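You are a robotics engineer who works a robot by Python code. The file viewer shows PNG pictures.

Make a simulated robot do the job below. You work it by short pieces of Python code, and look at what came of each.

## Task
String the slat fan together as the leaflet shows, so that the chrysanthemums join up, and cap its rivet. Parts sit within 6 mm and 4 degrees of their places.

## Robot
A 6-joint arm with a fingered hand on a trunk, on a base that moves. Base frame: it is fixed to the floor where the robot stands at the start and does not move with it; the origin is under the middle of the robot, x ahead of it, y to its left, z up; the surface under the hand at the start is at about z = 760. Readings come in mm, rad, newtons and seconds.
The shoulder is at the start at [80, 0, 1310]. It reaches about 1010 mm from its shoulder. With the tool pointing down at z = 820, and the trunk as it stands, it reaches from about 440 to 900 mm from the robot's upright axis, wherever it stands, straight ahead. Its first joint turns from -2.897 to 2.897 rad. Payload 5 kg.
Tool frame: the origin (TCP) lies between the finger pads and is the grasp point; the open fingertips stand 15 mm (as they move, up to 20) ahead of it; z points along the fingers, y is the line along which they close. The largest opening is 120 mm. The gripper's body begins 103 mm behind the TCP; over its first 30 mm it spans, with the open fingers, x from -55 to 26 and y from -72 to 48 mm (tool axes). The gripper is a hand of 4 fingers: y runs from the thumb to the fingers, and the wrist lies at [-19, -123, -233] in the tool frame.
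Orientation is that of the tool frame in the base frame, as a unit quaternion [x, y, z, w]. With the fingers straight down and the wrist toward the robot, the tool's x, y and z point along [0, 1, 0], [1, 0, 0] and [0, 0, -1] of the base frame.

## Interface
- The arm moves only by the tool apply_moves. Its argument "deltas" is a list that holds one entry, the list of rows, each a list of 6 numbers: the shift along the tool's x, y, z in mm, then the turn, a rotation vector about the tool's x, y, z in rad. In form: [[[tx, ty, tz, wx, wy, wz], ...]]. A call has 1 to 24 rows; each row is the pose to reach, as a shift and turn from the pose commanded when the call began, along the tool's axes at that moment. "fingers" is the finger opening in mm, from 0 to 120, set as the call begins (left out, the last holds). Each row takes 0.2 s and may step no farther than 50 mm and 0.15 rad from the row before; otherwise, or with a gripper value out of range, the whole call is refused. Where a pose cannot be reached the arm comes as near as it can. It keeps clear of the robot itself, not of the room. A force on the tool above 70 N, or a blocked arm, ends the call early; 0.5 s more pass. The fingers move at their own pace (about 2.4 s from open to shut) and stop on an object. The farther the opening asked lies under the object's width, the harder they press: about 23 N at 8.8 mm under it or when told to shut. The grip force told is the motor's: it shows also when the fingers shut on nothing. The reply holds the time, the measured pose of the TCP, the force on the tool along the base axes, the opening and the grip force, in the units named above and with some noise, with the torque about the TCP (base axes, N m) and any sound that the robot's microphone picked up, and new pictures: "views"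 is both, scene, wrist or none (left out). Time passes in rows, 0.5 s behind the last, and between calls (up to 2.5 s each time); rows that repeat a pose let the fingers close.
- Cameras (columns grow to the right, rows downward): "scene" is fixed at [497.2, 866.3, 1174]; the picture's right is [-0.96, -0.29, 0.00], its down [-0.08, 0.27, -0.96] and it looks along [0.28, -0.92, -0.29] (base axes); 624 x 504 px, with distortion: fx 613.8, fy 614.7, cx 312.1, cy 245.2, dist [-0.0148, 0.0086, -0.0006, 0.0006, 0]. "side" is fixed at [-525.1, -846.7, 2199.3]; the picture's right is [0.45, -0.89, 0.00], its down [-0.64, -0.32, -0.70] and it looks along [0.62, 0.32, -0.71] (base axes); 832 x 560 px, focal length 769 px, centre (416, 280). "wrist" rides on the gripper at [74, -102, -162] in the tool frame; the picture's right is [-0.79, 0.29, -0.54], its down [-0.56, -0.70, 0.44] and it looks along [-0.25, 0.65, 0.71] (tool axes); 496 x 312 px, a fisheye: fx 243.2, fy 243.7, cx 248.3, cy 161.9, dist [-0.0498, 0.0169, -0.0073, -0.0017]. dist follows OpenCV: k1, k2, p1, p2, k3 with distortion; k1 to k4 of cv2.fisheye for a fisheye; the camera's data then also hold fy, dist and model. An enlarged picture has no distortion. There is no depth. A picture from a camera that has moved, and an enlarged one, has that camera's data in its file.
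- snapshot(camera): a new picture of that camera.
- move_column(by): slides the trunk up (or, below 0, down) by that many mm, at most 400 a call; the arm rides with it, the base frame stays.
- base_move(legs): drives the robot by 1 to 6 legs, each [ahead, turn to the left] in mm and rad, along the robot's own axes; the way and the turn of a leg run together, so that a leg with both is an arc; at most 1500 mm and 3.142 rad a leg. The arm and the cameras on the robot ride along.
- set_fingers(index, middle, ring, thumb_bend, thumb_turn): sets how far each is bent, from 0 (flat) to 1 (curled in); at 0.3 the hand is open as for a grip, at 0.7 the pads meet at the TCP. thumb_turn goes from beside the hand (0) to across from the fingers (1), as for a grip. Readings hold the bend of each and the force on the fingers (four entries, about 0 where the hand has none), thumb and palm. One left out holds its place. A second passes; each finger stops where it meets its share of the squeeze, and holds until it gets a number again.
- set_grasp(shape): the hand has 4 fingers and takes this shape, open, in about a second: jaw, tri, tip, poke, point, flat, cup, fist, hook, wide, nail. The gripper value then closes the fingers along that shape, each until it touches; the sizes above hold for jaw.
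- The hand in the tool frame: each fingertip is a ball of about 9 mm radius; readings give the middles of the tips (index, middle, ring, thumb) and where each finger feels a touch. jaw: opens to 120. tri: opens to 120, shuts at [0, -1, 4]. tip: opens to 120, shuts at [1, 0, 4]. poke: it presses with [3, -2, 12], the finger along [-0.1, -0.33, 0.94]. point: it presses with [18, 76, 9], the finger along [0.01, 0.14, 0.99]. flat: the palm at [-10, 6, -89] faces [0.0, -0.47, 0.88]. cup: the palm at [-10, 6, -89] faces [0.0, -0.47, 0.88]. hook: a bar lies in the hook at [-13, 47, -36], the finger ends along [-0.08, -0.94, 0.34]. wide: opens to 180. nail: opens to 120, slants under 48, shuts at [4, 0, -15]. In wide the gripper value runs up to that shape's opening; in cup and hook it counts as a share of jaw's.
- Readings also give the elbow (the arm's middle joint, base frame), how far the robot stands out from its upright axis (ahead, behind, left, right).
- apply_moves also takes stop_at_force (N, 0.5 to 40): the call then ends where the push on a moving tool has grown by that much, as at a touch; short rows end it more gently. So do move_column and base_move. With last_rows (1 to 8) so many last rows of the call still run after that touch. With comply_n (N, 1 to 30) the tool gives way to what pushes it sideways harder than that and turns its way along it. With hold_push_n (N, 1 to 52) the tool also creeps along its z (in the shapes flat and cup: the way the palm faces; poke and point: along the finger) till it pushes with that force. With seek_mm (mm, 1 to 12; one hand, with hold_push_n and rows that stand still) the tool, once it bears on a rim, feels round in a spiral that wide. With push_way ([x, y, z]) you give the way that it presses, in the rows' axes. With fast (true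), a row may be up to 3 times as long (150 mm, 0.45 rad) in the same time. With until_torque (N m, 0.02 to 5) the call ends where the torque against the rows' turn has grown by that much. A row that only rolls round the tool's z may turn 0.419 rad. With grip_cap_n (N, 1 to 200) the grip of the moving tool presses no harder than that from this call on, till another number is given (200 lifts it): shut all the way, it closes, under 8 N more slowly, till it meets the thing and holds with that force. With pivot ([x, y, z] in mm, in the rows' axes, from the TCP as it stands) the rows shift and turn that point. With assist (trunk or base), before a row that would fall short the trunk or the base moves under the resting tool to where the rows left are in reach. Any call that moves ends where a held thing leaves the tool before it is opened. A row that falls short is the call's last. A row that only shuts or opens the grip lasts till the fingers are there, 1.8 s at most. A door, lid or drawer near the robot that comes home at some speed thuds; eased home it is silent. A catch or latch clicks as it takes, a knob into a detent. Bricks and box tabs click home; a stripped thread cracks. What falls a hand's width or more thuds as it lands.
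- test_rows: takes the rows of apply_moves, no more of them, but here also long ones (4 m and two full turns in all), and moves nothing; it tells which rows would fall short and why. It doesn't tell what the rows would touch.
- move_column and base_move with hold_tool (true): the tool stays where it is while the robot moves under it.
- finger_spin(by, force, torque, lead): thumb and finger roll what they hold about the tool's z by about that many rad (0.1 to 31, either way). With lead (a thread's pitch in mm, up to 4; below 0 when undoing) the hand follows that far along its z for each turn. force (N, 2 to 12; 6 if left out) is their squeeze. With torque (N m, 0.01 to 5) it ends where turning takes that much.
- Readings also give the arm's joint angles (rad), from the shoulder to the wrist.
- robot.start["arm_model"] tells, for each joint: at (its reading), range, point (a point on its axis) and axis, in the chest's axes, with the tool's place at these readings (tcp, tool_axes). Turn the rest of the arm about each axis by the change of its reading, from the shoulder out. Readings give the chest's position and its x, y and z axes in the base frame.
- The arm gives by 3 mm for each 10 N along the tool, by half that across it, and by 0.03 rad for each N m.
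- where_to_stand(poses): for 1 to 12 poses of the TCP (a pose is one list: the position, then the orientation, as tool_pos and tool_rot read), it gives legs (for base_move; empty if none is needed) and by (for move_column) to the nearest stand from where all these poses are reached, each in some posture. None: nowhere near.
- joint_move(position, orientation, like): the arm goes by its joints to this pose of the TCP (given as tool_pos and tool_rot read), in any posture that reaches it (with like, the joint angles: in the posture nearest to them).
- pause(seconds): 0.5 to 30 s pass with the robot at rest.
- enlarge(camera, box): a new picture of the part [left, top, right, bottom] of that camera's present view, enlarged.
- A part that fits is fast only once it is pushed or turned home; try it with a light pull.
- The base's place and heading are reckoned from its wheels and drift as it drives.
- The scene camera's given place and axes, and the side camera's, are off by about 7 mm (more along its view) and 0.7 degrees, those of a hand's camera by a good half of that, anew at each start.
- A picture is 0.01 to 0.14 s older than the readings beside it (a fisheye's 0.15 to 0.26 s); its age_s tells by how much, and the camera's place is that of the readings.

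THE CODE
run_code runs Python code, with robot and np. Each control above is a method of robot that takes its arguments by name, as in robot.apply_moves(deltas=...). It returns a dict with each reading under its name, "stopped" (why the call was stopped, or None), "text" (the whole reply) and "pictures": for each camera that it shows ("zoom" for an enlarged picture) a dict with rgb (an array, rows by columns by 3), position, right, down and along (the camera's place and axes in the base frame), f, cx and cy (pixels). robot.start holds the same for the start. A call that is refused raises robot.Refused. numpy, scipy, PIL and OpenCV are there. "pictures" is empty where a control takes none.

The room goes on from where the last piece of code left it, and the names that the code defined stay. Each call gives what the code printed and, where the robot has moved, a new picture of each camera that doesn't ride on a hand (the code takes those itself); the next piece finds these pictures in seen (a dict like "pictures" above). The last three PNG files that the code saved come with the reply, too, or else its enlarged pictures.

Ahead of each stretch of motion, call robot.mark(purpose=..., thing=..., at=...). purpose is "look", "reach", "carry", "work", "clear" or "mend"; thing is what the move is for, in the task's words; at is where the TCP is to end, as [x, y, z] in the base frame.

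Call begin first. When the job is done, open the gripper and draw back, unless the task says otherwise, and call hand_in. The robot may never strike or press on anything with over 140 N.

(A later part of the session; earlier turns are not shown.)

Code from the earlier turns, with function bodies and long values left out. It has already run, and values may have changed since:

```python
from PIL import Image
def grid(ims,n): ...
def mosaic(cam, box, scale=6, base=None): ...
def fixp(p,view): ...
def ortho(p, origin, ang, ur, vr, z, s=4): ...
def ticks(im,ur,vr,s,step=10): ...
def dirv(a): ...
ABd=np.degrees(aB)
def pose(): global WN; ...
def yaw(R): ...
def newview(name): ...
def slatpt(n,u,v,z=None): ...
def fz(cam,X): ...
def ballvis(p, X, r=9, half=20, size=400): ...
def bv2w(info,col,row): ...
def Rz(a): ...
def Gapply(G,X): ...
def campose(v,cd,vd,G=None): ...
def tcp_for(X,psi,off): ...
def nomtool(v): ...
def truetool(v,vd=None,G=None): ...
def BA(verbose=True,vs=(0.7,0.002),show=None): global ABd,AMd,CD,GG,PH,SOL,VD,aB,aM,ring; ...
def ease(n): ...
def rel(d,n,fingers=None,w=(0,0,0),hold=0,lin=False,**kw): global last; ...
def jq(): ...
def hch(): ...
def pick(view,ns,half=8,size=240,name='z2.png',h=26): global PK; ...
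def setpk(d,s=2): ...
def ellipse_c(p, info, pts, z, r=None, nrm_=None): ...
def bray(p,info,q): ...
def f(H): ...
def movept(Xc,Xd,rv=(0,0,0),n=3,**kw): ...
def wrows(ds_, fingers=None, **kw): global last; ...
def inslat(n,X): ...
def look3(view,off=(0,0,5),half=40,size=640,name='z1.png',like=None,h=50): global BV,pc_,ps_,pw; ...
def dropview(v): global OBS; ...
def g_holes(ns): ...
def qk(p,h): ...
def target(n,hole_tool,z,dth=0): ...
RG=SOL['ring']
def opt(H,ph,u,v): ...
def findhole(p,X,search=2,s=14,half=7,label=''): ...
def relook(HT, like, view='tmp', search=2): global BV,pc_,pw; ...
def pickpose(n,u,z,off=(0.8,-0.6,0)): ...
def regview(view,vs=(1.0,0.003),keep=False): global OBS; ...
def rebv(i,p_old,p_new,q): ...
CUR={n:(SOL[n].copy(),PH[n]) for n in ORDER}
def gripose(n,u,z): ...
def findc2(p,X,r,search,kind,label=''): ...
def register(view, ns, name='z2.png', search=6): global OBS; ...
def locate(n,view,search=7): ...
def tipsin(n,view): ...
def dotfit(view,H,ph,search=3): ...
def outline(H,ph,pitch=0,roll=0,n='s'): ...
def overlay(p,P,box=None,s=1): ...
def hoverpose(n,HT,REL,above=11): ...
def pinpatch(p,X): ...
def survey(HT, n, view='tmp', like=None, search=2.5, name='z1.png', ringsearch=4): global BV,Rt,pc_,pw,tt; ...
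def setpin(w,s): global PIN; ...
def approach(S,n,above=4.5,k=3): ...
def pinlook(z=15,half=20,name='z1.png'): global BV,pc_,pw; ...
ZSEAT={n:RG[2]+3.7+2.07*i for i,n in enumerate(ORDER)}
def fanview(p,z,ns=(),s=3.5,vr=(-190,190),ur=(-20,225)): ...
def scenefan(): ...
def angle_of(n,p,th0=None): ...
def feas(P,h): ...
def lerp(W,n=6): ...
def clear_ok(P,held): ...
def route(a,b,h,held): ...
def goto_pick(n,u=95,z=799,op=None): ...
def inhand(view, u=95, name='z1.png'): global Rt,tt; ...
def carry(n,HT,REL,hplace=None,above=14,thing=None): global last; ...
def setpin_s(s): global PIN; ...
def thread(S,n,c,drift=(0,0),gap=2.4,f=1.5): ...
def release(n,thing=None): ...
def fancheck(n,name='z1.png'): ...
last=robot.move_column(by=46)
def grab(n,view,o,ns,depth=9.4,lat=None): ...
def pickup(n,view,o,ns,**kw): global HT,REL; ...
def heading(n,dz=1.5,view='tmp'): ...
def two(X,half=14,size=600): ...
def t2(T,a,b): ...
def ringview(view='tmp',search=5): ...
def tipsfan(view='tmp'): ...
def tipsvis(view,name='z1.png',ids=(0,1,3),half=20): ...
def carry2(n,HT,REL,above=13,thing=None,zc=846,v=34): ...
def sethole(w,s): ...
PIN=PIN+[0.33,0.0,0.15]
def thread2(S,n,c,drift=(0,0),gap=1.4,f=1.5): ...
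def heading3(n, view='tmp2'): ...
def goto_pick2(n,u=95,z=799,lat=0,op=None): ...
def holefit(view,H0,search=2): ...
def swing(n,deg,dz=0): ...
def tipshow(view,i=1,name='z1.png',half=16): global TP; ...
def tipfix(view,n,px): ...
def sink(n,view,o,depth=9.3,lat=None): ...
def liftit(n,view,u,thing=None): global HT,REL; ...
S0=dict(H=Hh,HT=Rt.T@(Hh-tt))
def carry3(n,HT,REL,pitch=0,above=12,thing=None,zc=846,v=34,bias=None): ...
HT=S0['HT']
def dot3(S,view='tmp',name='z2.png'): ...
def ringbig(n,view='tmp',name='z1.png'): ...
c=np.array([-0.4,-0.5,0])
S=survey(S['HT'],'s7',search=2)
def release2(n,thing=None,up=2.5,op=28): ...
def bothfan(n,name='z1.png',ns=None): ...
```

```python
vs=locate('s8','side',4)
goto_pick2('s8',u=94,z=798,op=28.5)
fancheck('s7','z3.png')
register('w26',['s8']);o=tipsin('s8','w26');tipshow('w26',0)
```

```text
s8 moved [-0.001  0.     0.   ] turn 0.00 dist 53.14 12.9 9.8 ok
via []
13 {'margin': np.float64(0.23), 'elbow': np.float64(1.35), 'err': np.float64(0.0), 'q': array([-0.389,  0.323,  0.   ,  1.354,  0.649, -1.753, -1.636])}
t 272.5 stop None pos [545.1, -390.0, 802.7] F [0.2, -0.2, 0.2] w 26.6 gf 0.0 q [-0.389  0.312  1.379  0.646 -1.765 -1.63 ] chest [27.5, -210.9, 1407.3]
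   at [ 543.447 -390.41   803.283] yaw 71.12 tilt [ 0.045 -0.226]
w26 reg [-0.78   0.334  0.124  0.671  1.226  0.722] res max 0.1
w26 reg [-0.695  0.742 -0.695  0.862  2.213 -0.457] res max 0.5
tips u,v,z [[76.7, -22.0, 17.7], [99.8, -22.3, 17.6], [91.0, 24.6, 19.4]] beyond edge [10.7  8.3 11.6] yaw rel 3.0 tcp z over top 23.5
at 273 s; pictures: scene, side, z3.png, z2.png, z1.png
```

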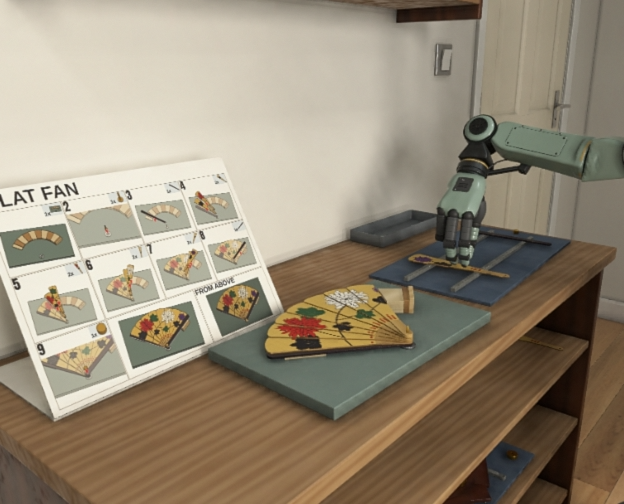

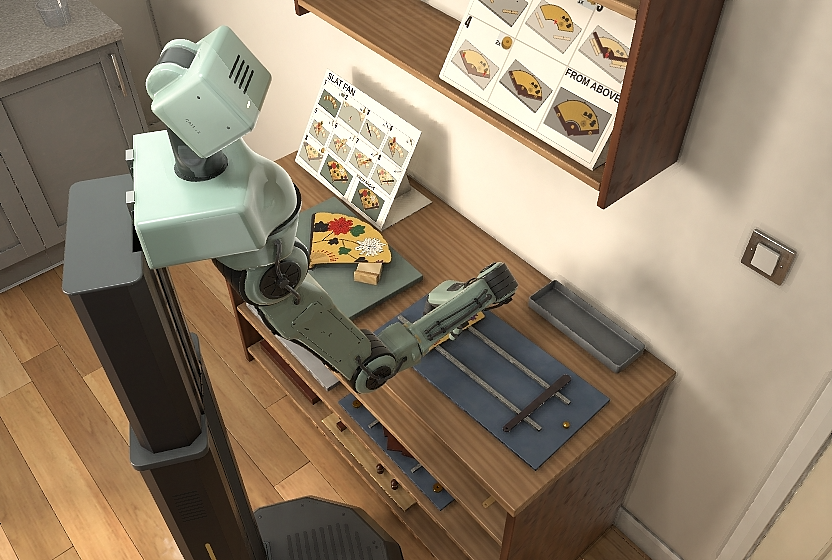

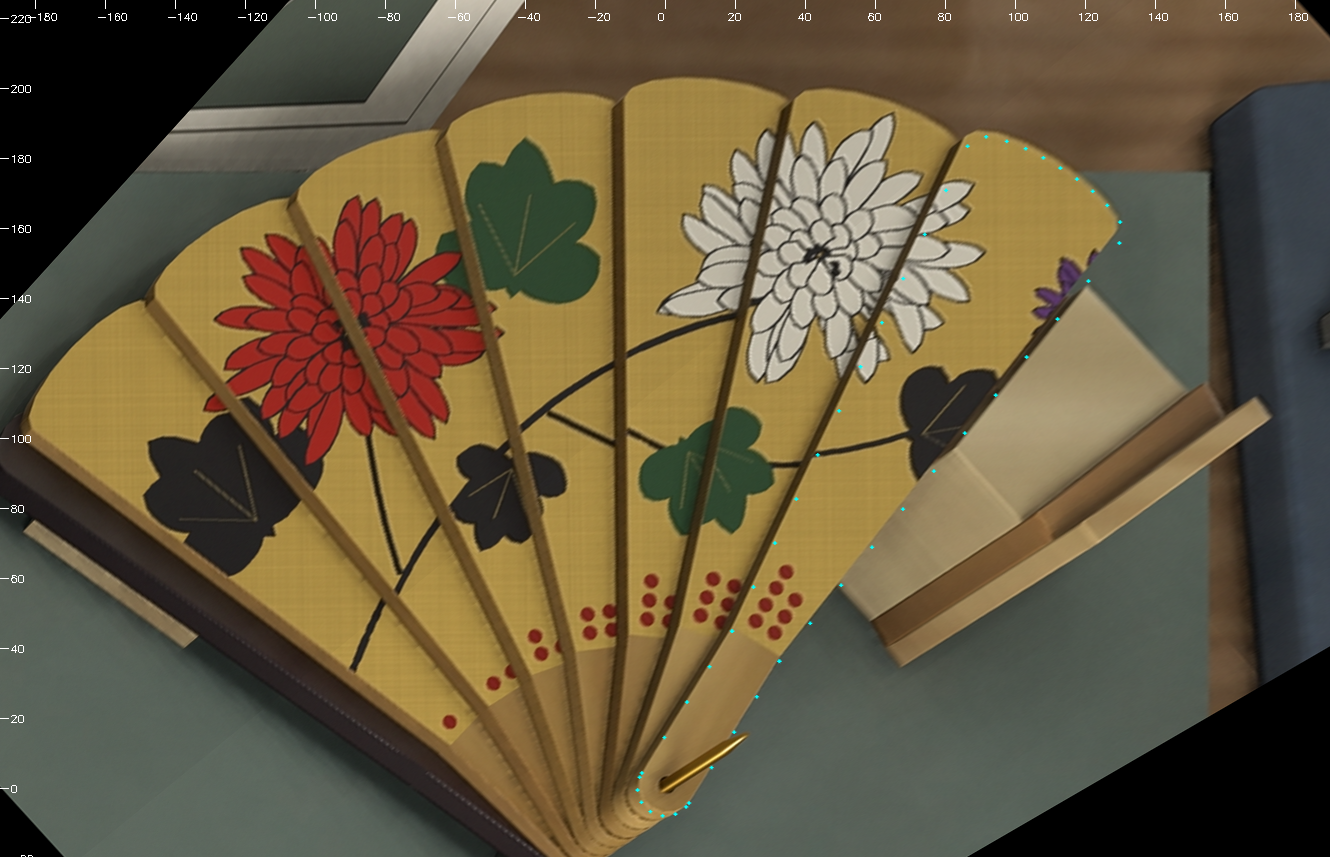

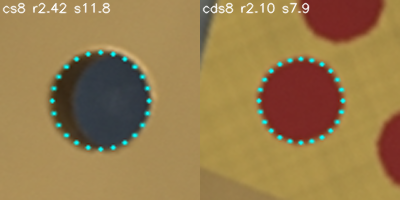

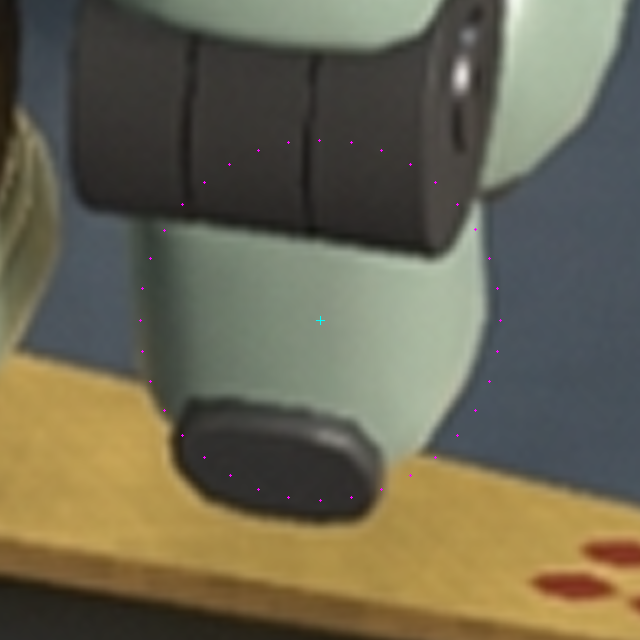

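```python
print(gripose('s8',94,798));print(pose()[1]);print(last['text'][:900])
r=robot.test_rows(deltas=[[[0,0,0,0,0,0]]]);print(r['text'][:500])
r=robot.test_rows(deltas=[[[0,0,5,0,0,0],[0,0,15,0,0,0]]]);print(r['text'][:500])
R,t=pose();print([t+R@np.array(x) for x in last['fingertips']])
```

```text
[ 546.294 -390.084  798.      71.097]
[ 543.447 -390.41   803.283]
time: 272.5
tool_pos: [545.1, -390.0, 802.7]
tool_rot: [0.162, 0.987, -0.002, 0.0]
wrist_force: [0.2, -0.2, 0.2]
wrist_torque: [-0.07, 0.01, 0.0]
gripper_width: 26.6
gripper_force: 0.0
shape: tri
bend: [0.6, 0.6, 0.95, 0.61, 1.0]
finger forces: [0.0, 0.0, 0.1, 0.0, 0.1, 0.0]
fingertips: [[12.3, 23.4, 5.8], [-10.8, 22.5, 5.9], [-32.5, -9.1, -65.1], [0.5, -23.9, 4.2]]
joint angles: [-0.389, 0.312, 0.0, 1.379, 0.646, -1.765, -1.63]
elbow: [222.4, -350.4, 1035.5]
joints allow a turn about the tool's z of: [3.316, -0.698]
trunk travel left (down, up): [-689.0, 151.0]
robot x, y, heading: [25.6, -214.6, -0.88]
stands out: [607.0, 296.0, 356.0, 338.0]
chest position: [27.5, -210.9, 1407.3]
chest axes: [[0.6364, -0.7714, 0.0001], [0.7714, 0.6364, -0.0002], [0.0001, 0.0002, 1.0]]
every row is in reach
fingertips at the last pose, as now bent (base frame): [[541.0, -365.0, 796.0], [563.0, -372.0, 796.0], [574.0, -409.0, 866.0], [537.0, -413.0, 797.0]]
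every row is in reach
fingertips at the last pose, as now bent (base frame): [[541.0, -365.0, 781.0], [563.0, -372.0, 781.0], [573.0, -409.0, 851.0], [537.0, -413.0, 782.0]]
[array([ 539.388, -364.312,  797.376]), array([ 560.953, -372.64 ,  797.326]), array([ 571.201, -409.282,  868.48 ]), array([ 535.242, -412.878,  799.165])]
at 273 s; pictures: scene, side
```

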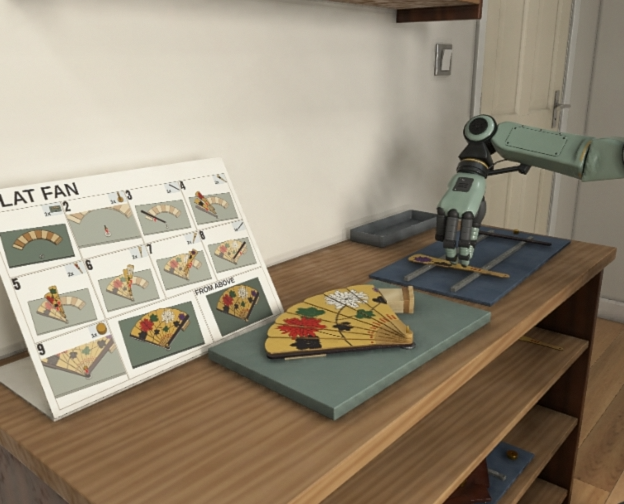

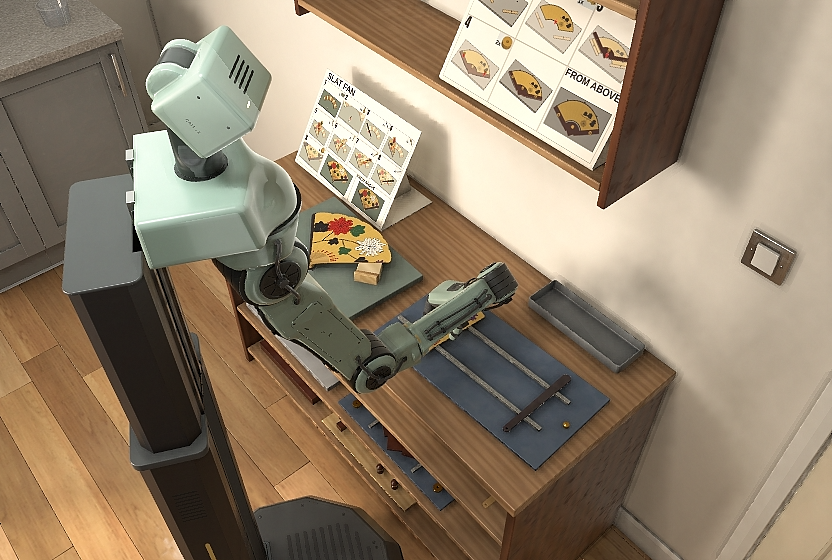

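```python
tipfix('w26','s8',(307,303));o=tipsin('s8','w26')
def sink(n,view,o,depth=9.3,lat=None,u=95):
    H,ph_=CUR[n];Rt,tt=truetool(view)
    hw=8+(o[:,0]-48)*0.1158;b=np.abs(o[:,1])-hw
    d=(((b[0]+b[1])/2-b[2])/2 if lat is None else lat)*dirv(ph_-90);dz=tt[2]-H[2]-depth
    d=d+np.clip(u-o[2,0],-5,5)*dirv(ph_)*(abs(u-o[2,0])>2)
    wrows([d*.8+[0,0,-dz*.3],d+[0,0,-dz*.65],d+[0,0,-dz*.9],d+[0,0,-dz]],stop_at_force=4);print(last.get('touch'))
sink('s8','w26',o,depth=10.0)
register('w27',['s8']);o=tipsin('s8','w27');tipshow('w27',0)
```

```text
slid -0.8274157696607247 reg [-0.864  0.366  0.022] side miss 0.8873163014649722
tips u,v,z [[76.7, -21.6, 18.4], [99.8, -21.9, 18.3], [90.9, 25.0, 20.1]] beyond edge [10.3  7.9 12. ] yaw rel 3.0 tcp z over top 24.3
t 273.6 stop None pos [549.0, -390.1, 786.5] F [0.8, -0.3, 0.5] w 26.6 gf 0.0 q [-0.394  0.325  1.318  0.639 -1.721 -1.656] chest [27.6, -211.2, 1407.3]
   at [ 548.225 -390.352  785.9  ] moved [  4.778   0.058 -17.383] yaw 71.06 tilt [-0.056 -0.386] None [0.0, 0.1, 0.0, 0.0, 0.0, 0.0]
None
w27 reg [-0.253  0.576  0.324  1.159  0.357  0.277] res max 0.1
w27 reg [-0.288  0.276  0.807  1.139  0.404 -0.039] res max 0.2
tips u,v,z [[81.9, -23.8, 1.9], [105.0, -24.1, 1.8], [96.1, 22.9, 3.8]] beyond edge [11.8  9.5  9.3] yaw rel 3.0 tcp z over top 7.9
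at 274 s; pictures: scene, side, z2.png, z1.png
```

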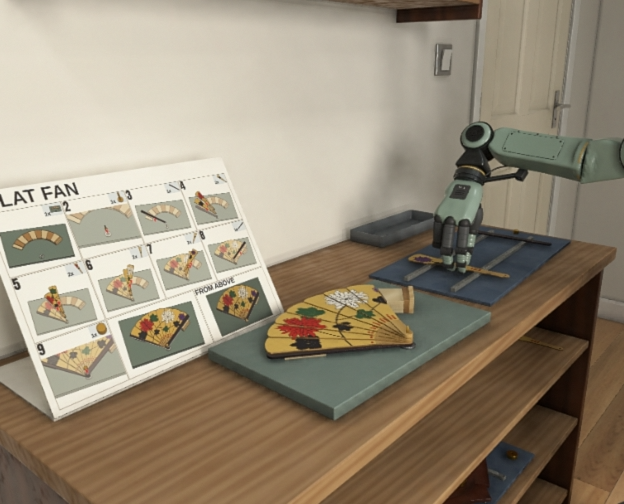

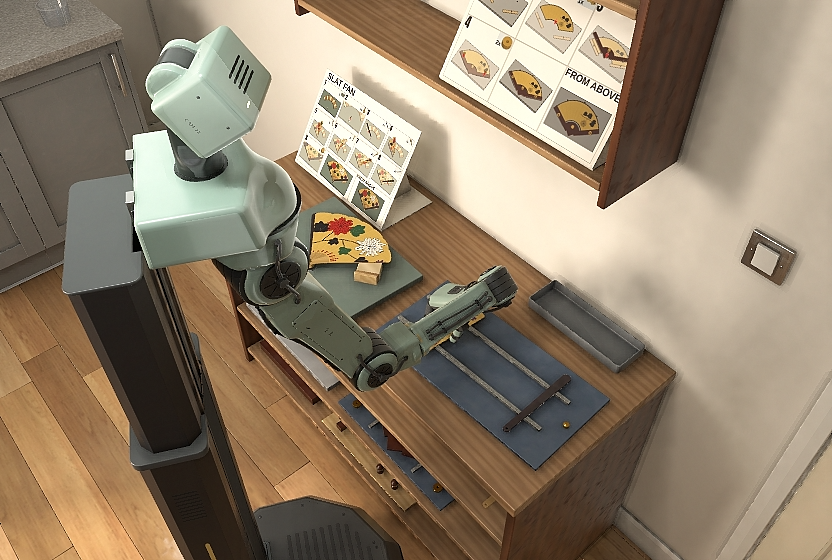

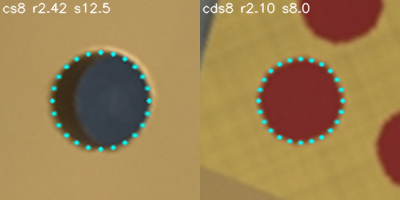

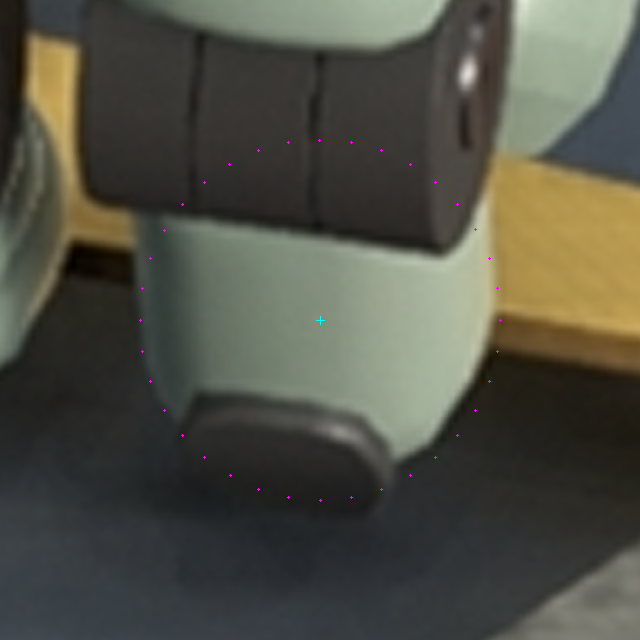

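```python
tipfix('w27','s8',(316,299));o=tipsin('s8','w27')
wrows([(0,0,0)]*5,fingers=0,grip_cap_n=9);print(last['fingertips'],last.get('touch'))
T=last.get('touch');ok=T is not None and all(T[i] is not None and 8.5<T[i][2]<15.5 for i in(0,1,3));print(ok)
def inhand3(view):
    global S0
    dropview('tmp');newview('tmp');VD['tmp']=VD[view].copy();Rt,tt=truetool('tmp')
    Hh,e_,vs=holefit('tmp',tt+Rt@HT,3.5);print('hole in tool',Rt.T@(Hh-tt),e_)
    Image.fromarray(grid(vs,3)).save('z1.png')
    S0=dict(H=Hh,HT=Rt.T@(Hh-tt));th=dot3(S0);print('REL',((yaw(Rt)-90-th-ABd+180)%360)-180)
if ok: liftit('s8','w27',96);inhand3('w27')
```

```text
slid -1.073355688889179 reg [-0.494 -0.245  1.722] side miss 0.49654623990228813
tips u,v,z [[81.9, -23.2, 2.8], [105.0, -23.5, 2.8], [96.1, 23.4, 4.7]] beyond edge [11.3  8.9  9.8] yaw rel 3.0 tcp z over top 8.8
t 275.2 stop None pos [548.8, -390.5, 787.8] F [-1.3, 0.3, 4.1] w 18.6 gf 4.6 q [-0.394  0.325  1.321  0.639 -1.724 -1.655] chest [27.0, -211.0, 1407.3]
   at [ 548.795 -389.194  788.561] moved [0.57  1.158 2.662] yaw 71.12 tilt [ 0.101 -0.402] [-0.5, 0.09, 2.51] [2.0, 2.2, 0.0, 0.0, 4.9, 0.0]
[[11.7, 16.9, 4.7], [-11.3, 18.4, 3.9], [-33.2, -7.4, -72.3], [0.8, -19.4, 2.9]] [[11.4, 11.9, 10.0], [-11.4, 12.6, 9.6], None, [0.6, -13.9, 9.7]]
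True
t 276.7 stop None pos [549.3, -391.5, 811.3] F [0.4, -0.5, 0.6] w 16.3 gf 8.7 q [-0.394  0.326  1.386  0.646 -1.777 -1.614] chest [27.4, -211.1, 1407.3]
   at [ 549.769 -390.113  810.756] moved [ 0.974 -0.919 22.195] yaw 71.00 tilt [ 0.072 -0.366] None [0.8, 3.1, 0.0, 0.0, 3.9, 0.0]
[[16.0, 11.9, 13.8], [-11.3, 14.3, 13.8], None, [-5.6, -15.5, 13.4]] [[11.2, 12.9, 4.2], [-10.8, 17.5, 3.4], [-32.7, -4.9, -77.6], [0.9, -13.7, 1.8]]
in hand [96.076  2.631 11.597] rel 1.83 dist 53.26 11.3 8.0
hole in tool [96.624  3.903 13.972] 0.2532713688045981
dot3: theta 5.82 pitch 0.63 dist 53.57 miss 0.52 8.1 5.1
REL 2.286198393961797
at 277 s; pictures: scene, side, z3.png, z1.png, z2.png
```

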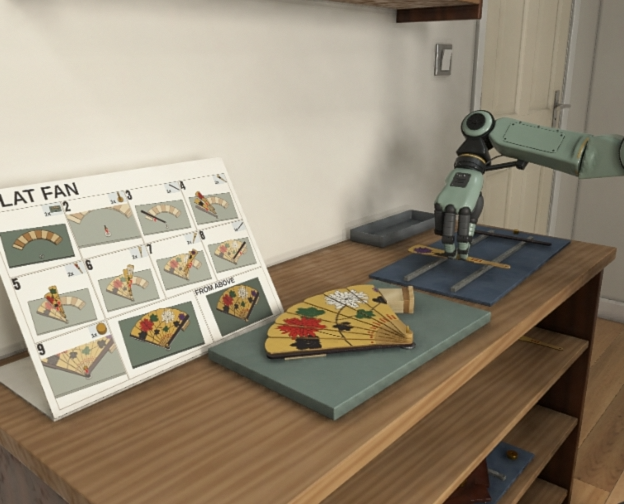

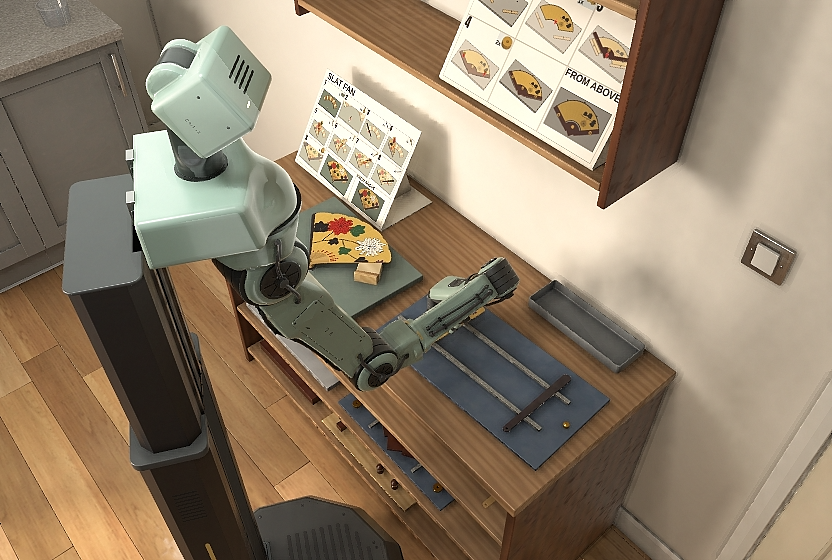

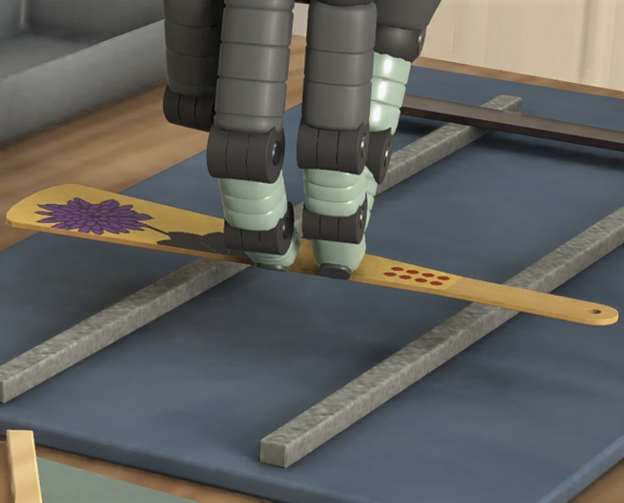

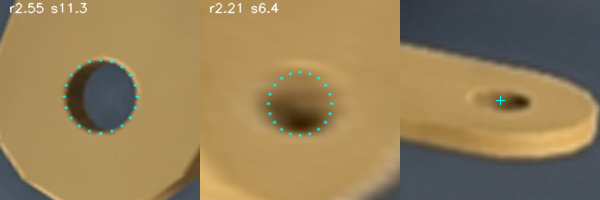

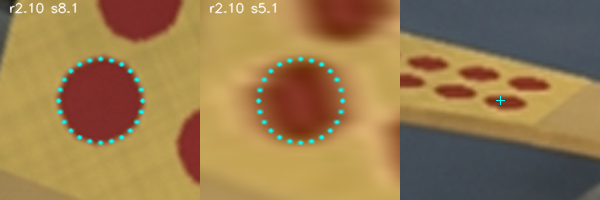

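```python
HT=S0['HT'];REL=2.2
carry3('s8',HT,REL,pitch=0,above=12)
S=survey(HT,'s8',search=3.5,ringsearch=5);dot3(S)
```

```text
hover [639.612 -71.112 840.011  20.494] via []
14 {'margin': np.float64(0.2), 'elbow': np.float64(1.4), 'err': np.float64(0.0), 'q': array([-1.181,  0.247,  0.   ,  1.587,  0.037, -1.189, -0.06 ])}
t 279.9 stop None pos [639.1, -71.8, 840.8] F [0.0, -0.2, 0.4] w 16.3 gf 9.5 q [-1.176  0.25   1.585  0.049 -1.194 -0.066] chest [27.9, -211.2, 1407.3]
   at [641.334 -71.45  840.704] yaw 20.70 tilt [-0.242  0.298]
[[16.0, 11.6, 13.4], [-11.1, 14.1, 14.2], None, [-6.0, -14.9, 12.6]] [0.7, 3.1, 0.0, 0.0, 4.0, 0.0]
ring shift [-1.282 -0.576] 6.2 | hole-pin [-0.59  -1.688 14.824] miss 0.14 | in tool [96.173  3.038 12.447] | theta -44.24 dist 53.49
dot3: theta -44.32 pitch -0.16 dist 53.44 miss 0.15 7.1 6.0
at 280 s; pictures: scene, side, z1.png, z2.png
```

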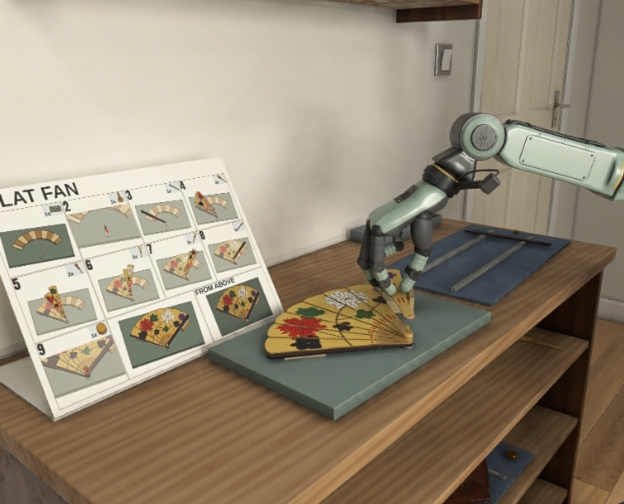

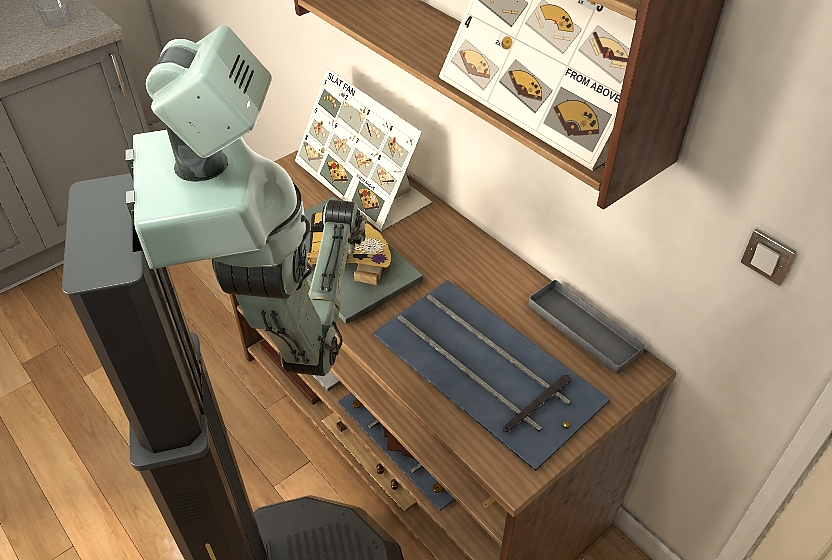

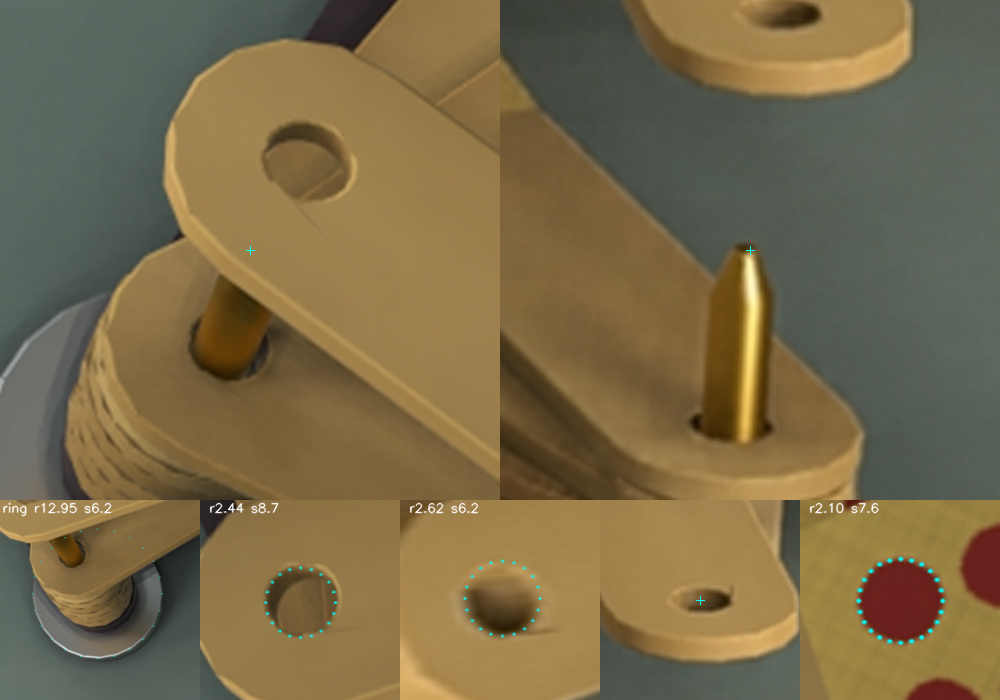

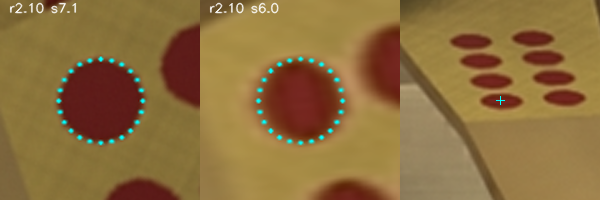

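```python
PIN=PIN+[0.25,-0.55,0.1]
c=np.array([0.6,0.7,0]);dz=S['H'][2]-PIN[2]-3.8
wrows([c*.5+[0,0,-dz*.25],c*.9+[0,0,-dz*.7],c+[0,0,-dz]],stop_at_force=1.5)
S=survey(S['HT'],'s8',search=2.5);dot3(S)
```

```text
t 280.9 stop None pos [639.4, -70.1, 829.1] F [0.0, 0.3, 0.3] w 16.3 gf 9.8 q [-1.18   0.244  1.557  0.049 -1.161 -0.066] chest [27.5, -211.2, 1407.3]
   at [639.095 -70.582 829.941] moved [ -2.239   0.868 -10.763] yaw 20.69 tilt [-0.255  0.362] None [0.7, 3.1, 0.1, 0.0, 3.9, 0.0]
ring shift [0.66 0.34] 6.2 | hole-pin [-1.664  0.636  4.121] miss 0.36 | in tool [96.337  2.528 12.398] | theta -43.78 dist 53.65
dot3: theta -44.33 pitch -0.17 dist 53.38 miss 0.58 7.9 6.1
at 281 s; pictures: scene, side, z1.png, z2.png
```

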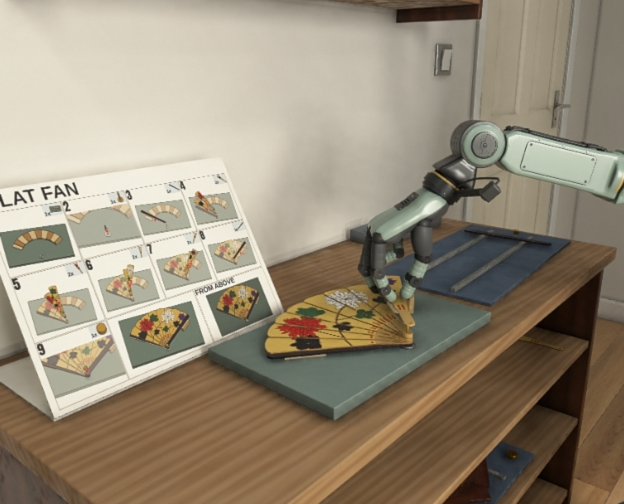

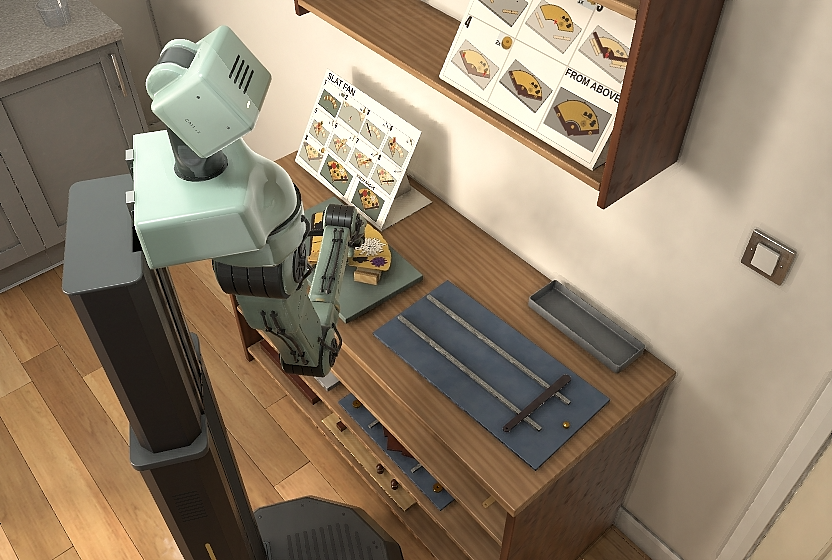

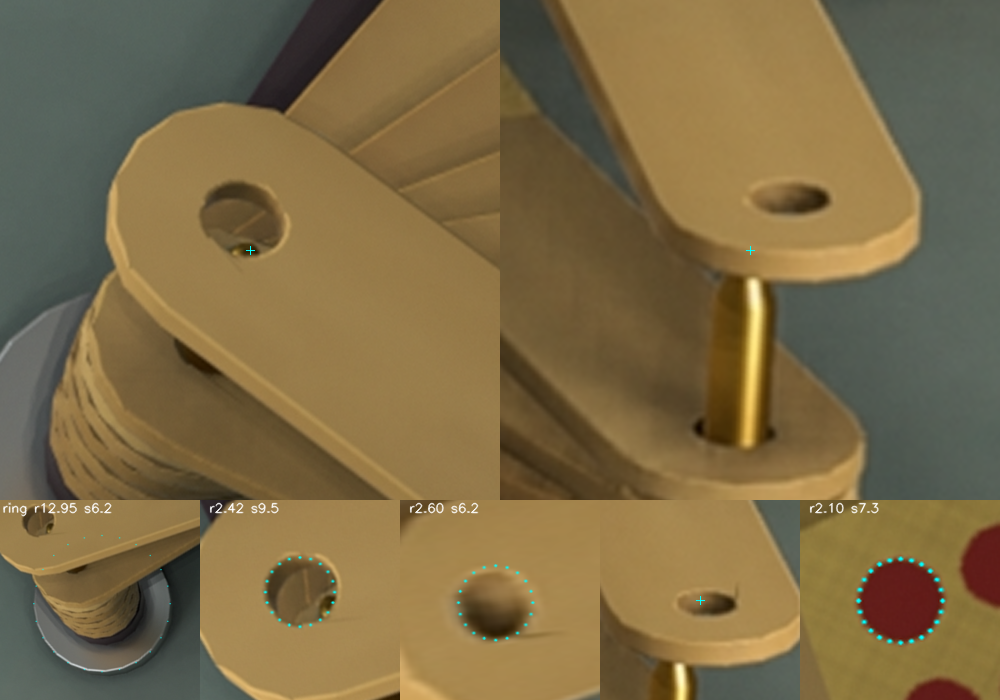

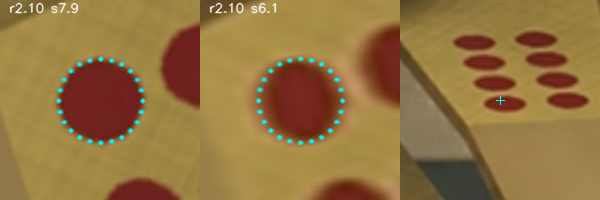

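```python
c=np.array([1.5,-0.2,0])
wrows([c*.7+[0,0,-.5],c+[0,0,-1.0]],stop_at_force=1.5)
S=survey(S['HT'],'s8',search=2);dot3(S)
```

```text
t 281.7 stop None pos [641.4, -69.9, 828.2] F [-0.9, 0.5, 0.2] w 16.3 gf 8.9 q [-1.178  0.248  1.55   0.049 -1.157 -0.068] chest [27.6, -211.0, 1407.3]
   at [641.397 -69.985 829.373] moved [ 2.302  0.597 -0.568] yaw 20.79 tilt [-0.202  0.327] None [0.8, 3.1, 0.0, 0.0, 3.9, 0.0]
ring shift [-1.184 -1.483] 6.8 | hole-pin [-0.314 -0.424  2.779] miss 0.26 | in tool [96.178  3.569 13.086] | theta -44.33 dist 53.59
dot3: theta -44.16 pitch -0.30 dist 53.64 miss 0.00 7.6 5.9
at 282 s; pictures: scene, side, z1.png, z2.png
```

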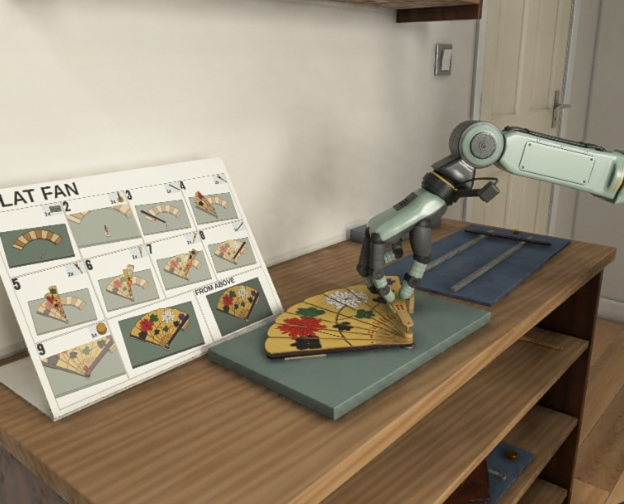

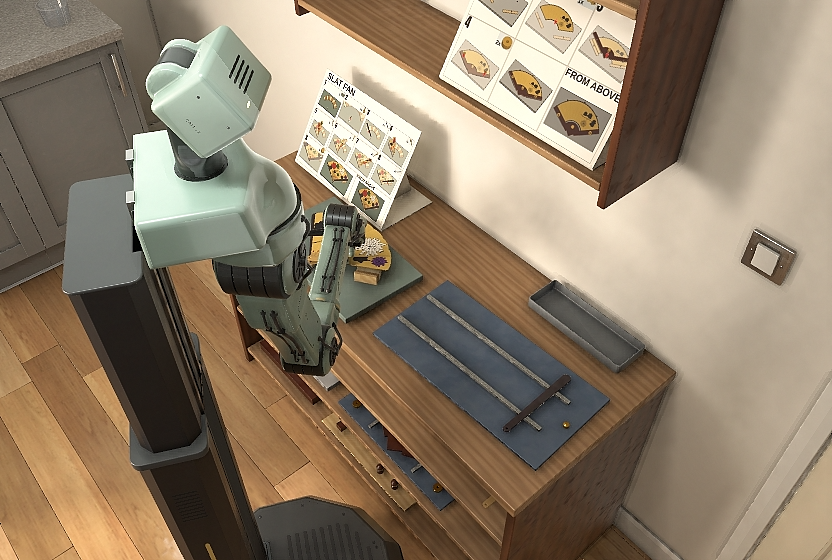

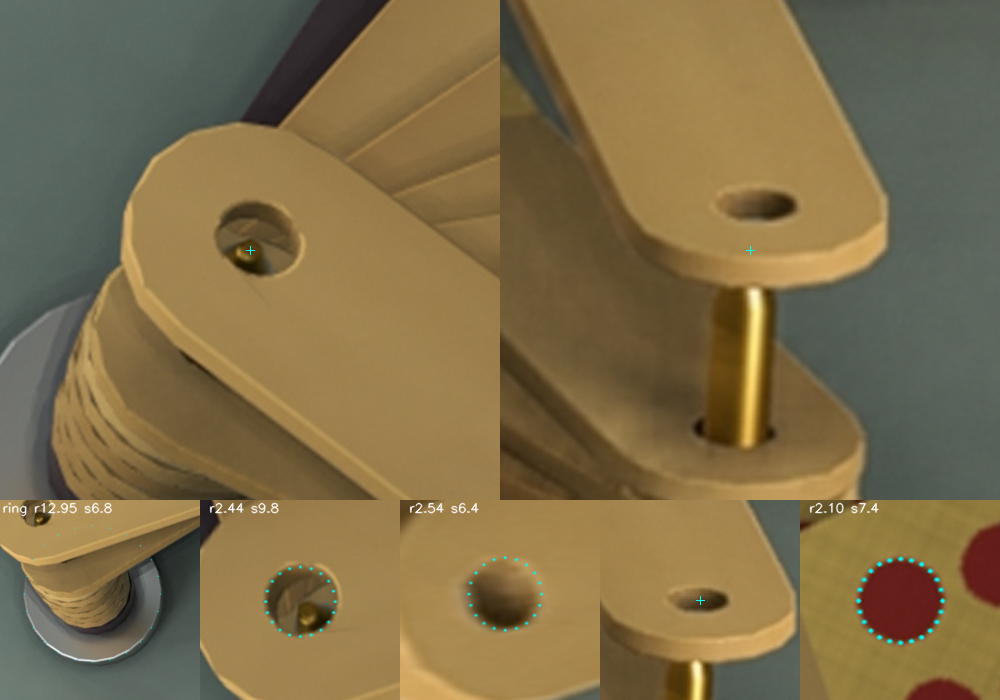

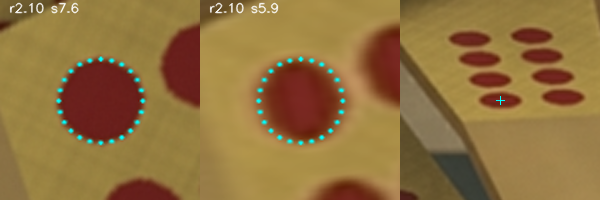

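```python
thread2(S,'s8',(0.5,0.1),(0.5,0),gap=2.9)
heading3('s8')
```

```text
t 282.9 stop None pos [639.5, -71.2, 818.7] F [-0.4, -0.3, -0.2] w 16.3 gf 9.2 q [-1.178  0.244  1.524  0.051 -1.127 -0.07 ] chest [27.7, -211.0, 1407.3]
   at [640.629 -70.419 817.029] moved [ -0.768  -0.433 -12.345] yaw 20.74 tilt [-0.216  0.352] None [0.8, 3.1, 0.0, 0.1, 3.9, 0.0]
[[16.0, 12.3, 12.5], [-11.2, 13.4, 13.5], None, [-5.5, -14.6, 13.0]]
expected hole-pin [ 0.326  0.57  -9.519] ring score 6.5
heading -44.58 (want -44.6) dot over seat 2.22 dist 53.20 miss 0.18 7.6 6.2
at 283 s; pictures: scene, side, z1.png, z2.png
```

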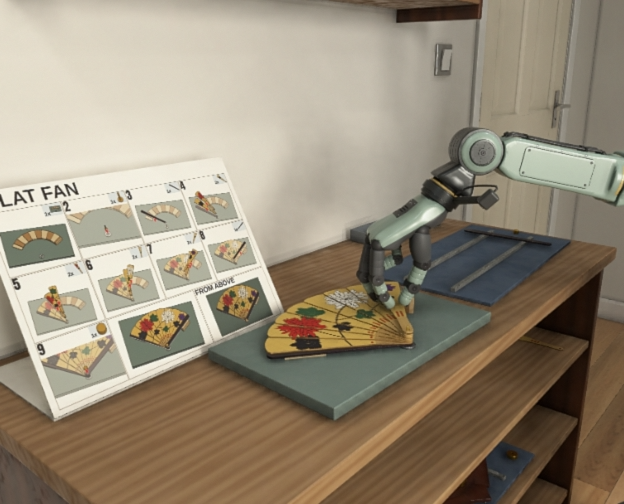

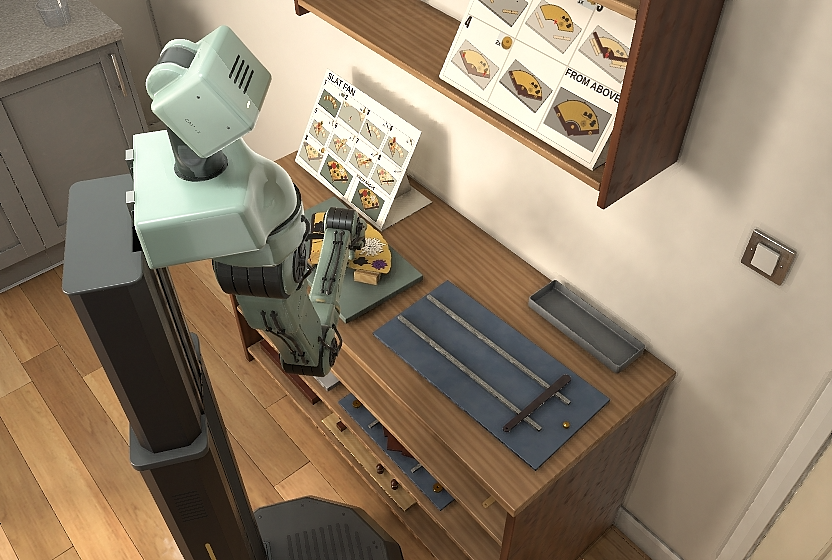

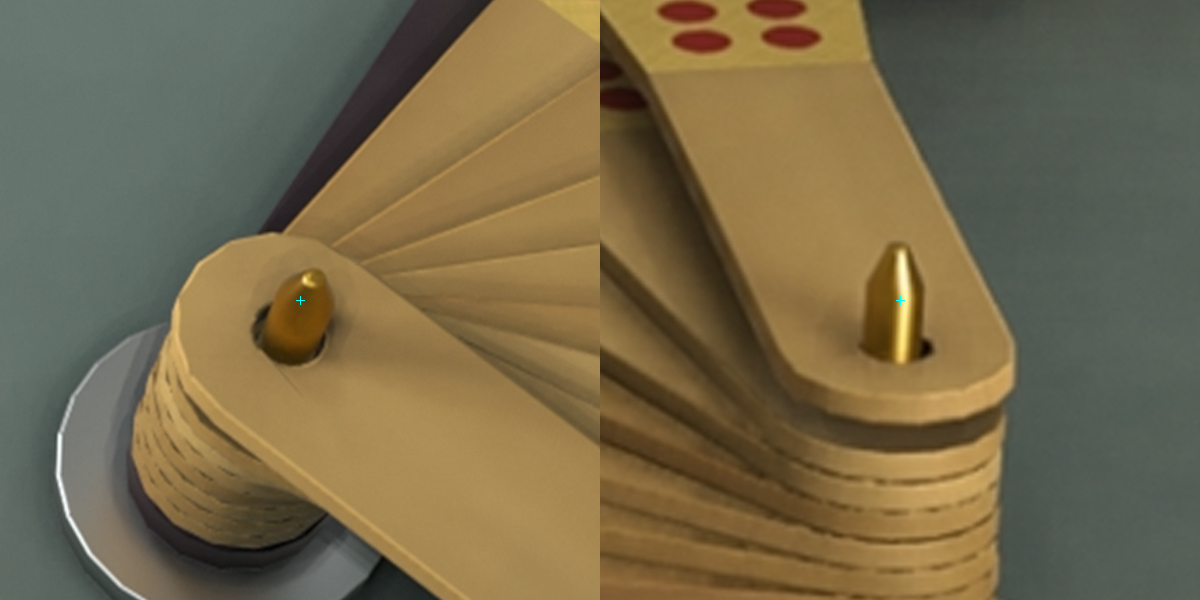

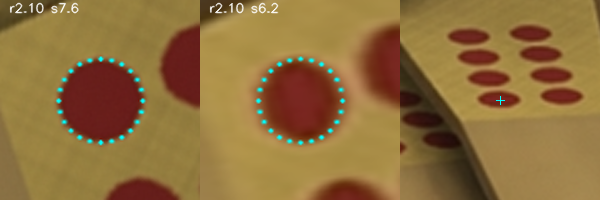

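```python
release2('s8',up=1.6)
pinlook(z=ZSEAT['s8']-RG[2]+6,name='z2.png');bothfan('s8')
PM=fixp(mosaic('side',[480,350,600,450],scale=6),'side')
Hg,phg=CUR['g1'];ur=(-25,230);vr=(-50,120)
im=ortho(PM,Hg,np.radians(phg),ur,vr,Hg[2],4);im=np.clip(255*(im/255.)**0.6,0,255).astype(np.uint8)
Image.fromarray(ticks(im,ur,vr,4,20)).save('z3.png')
```

```text
t 284.7 stop None pos [641.1, -69.8, 819.6] F [-1.0, -1.0, 0.9] w 28.2 gf 0.0 q [-1.18   0.246  1.527  0.049 -1.131 -0.07 ] chest [27.6, -211.1, 1407.3]
   at [641.575 -70.898 818.979] moved [ 0.946 -0.479  1.95 ] yaw 20.71 tilt [-0.194  0.346] None [0.1, 0.0, 0.0, 0.0, 0.0, 0.1]
[[11.4, 23.4, 4.8], [-11.6, 22.9, 5.7], [-33.7, -8.0, -65.5], [0.1, -24.6, 3.6]] None
expected hole-pin [-0.105  0.175 -7.591] ring score 6.1
at 285 s; pictures: scene, side, z2.png, z1.png, z3.png
```

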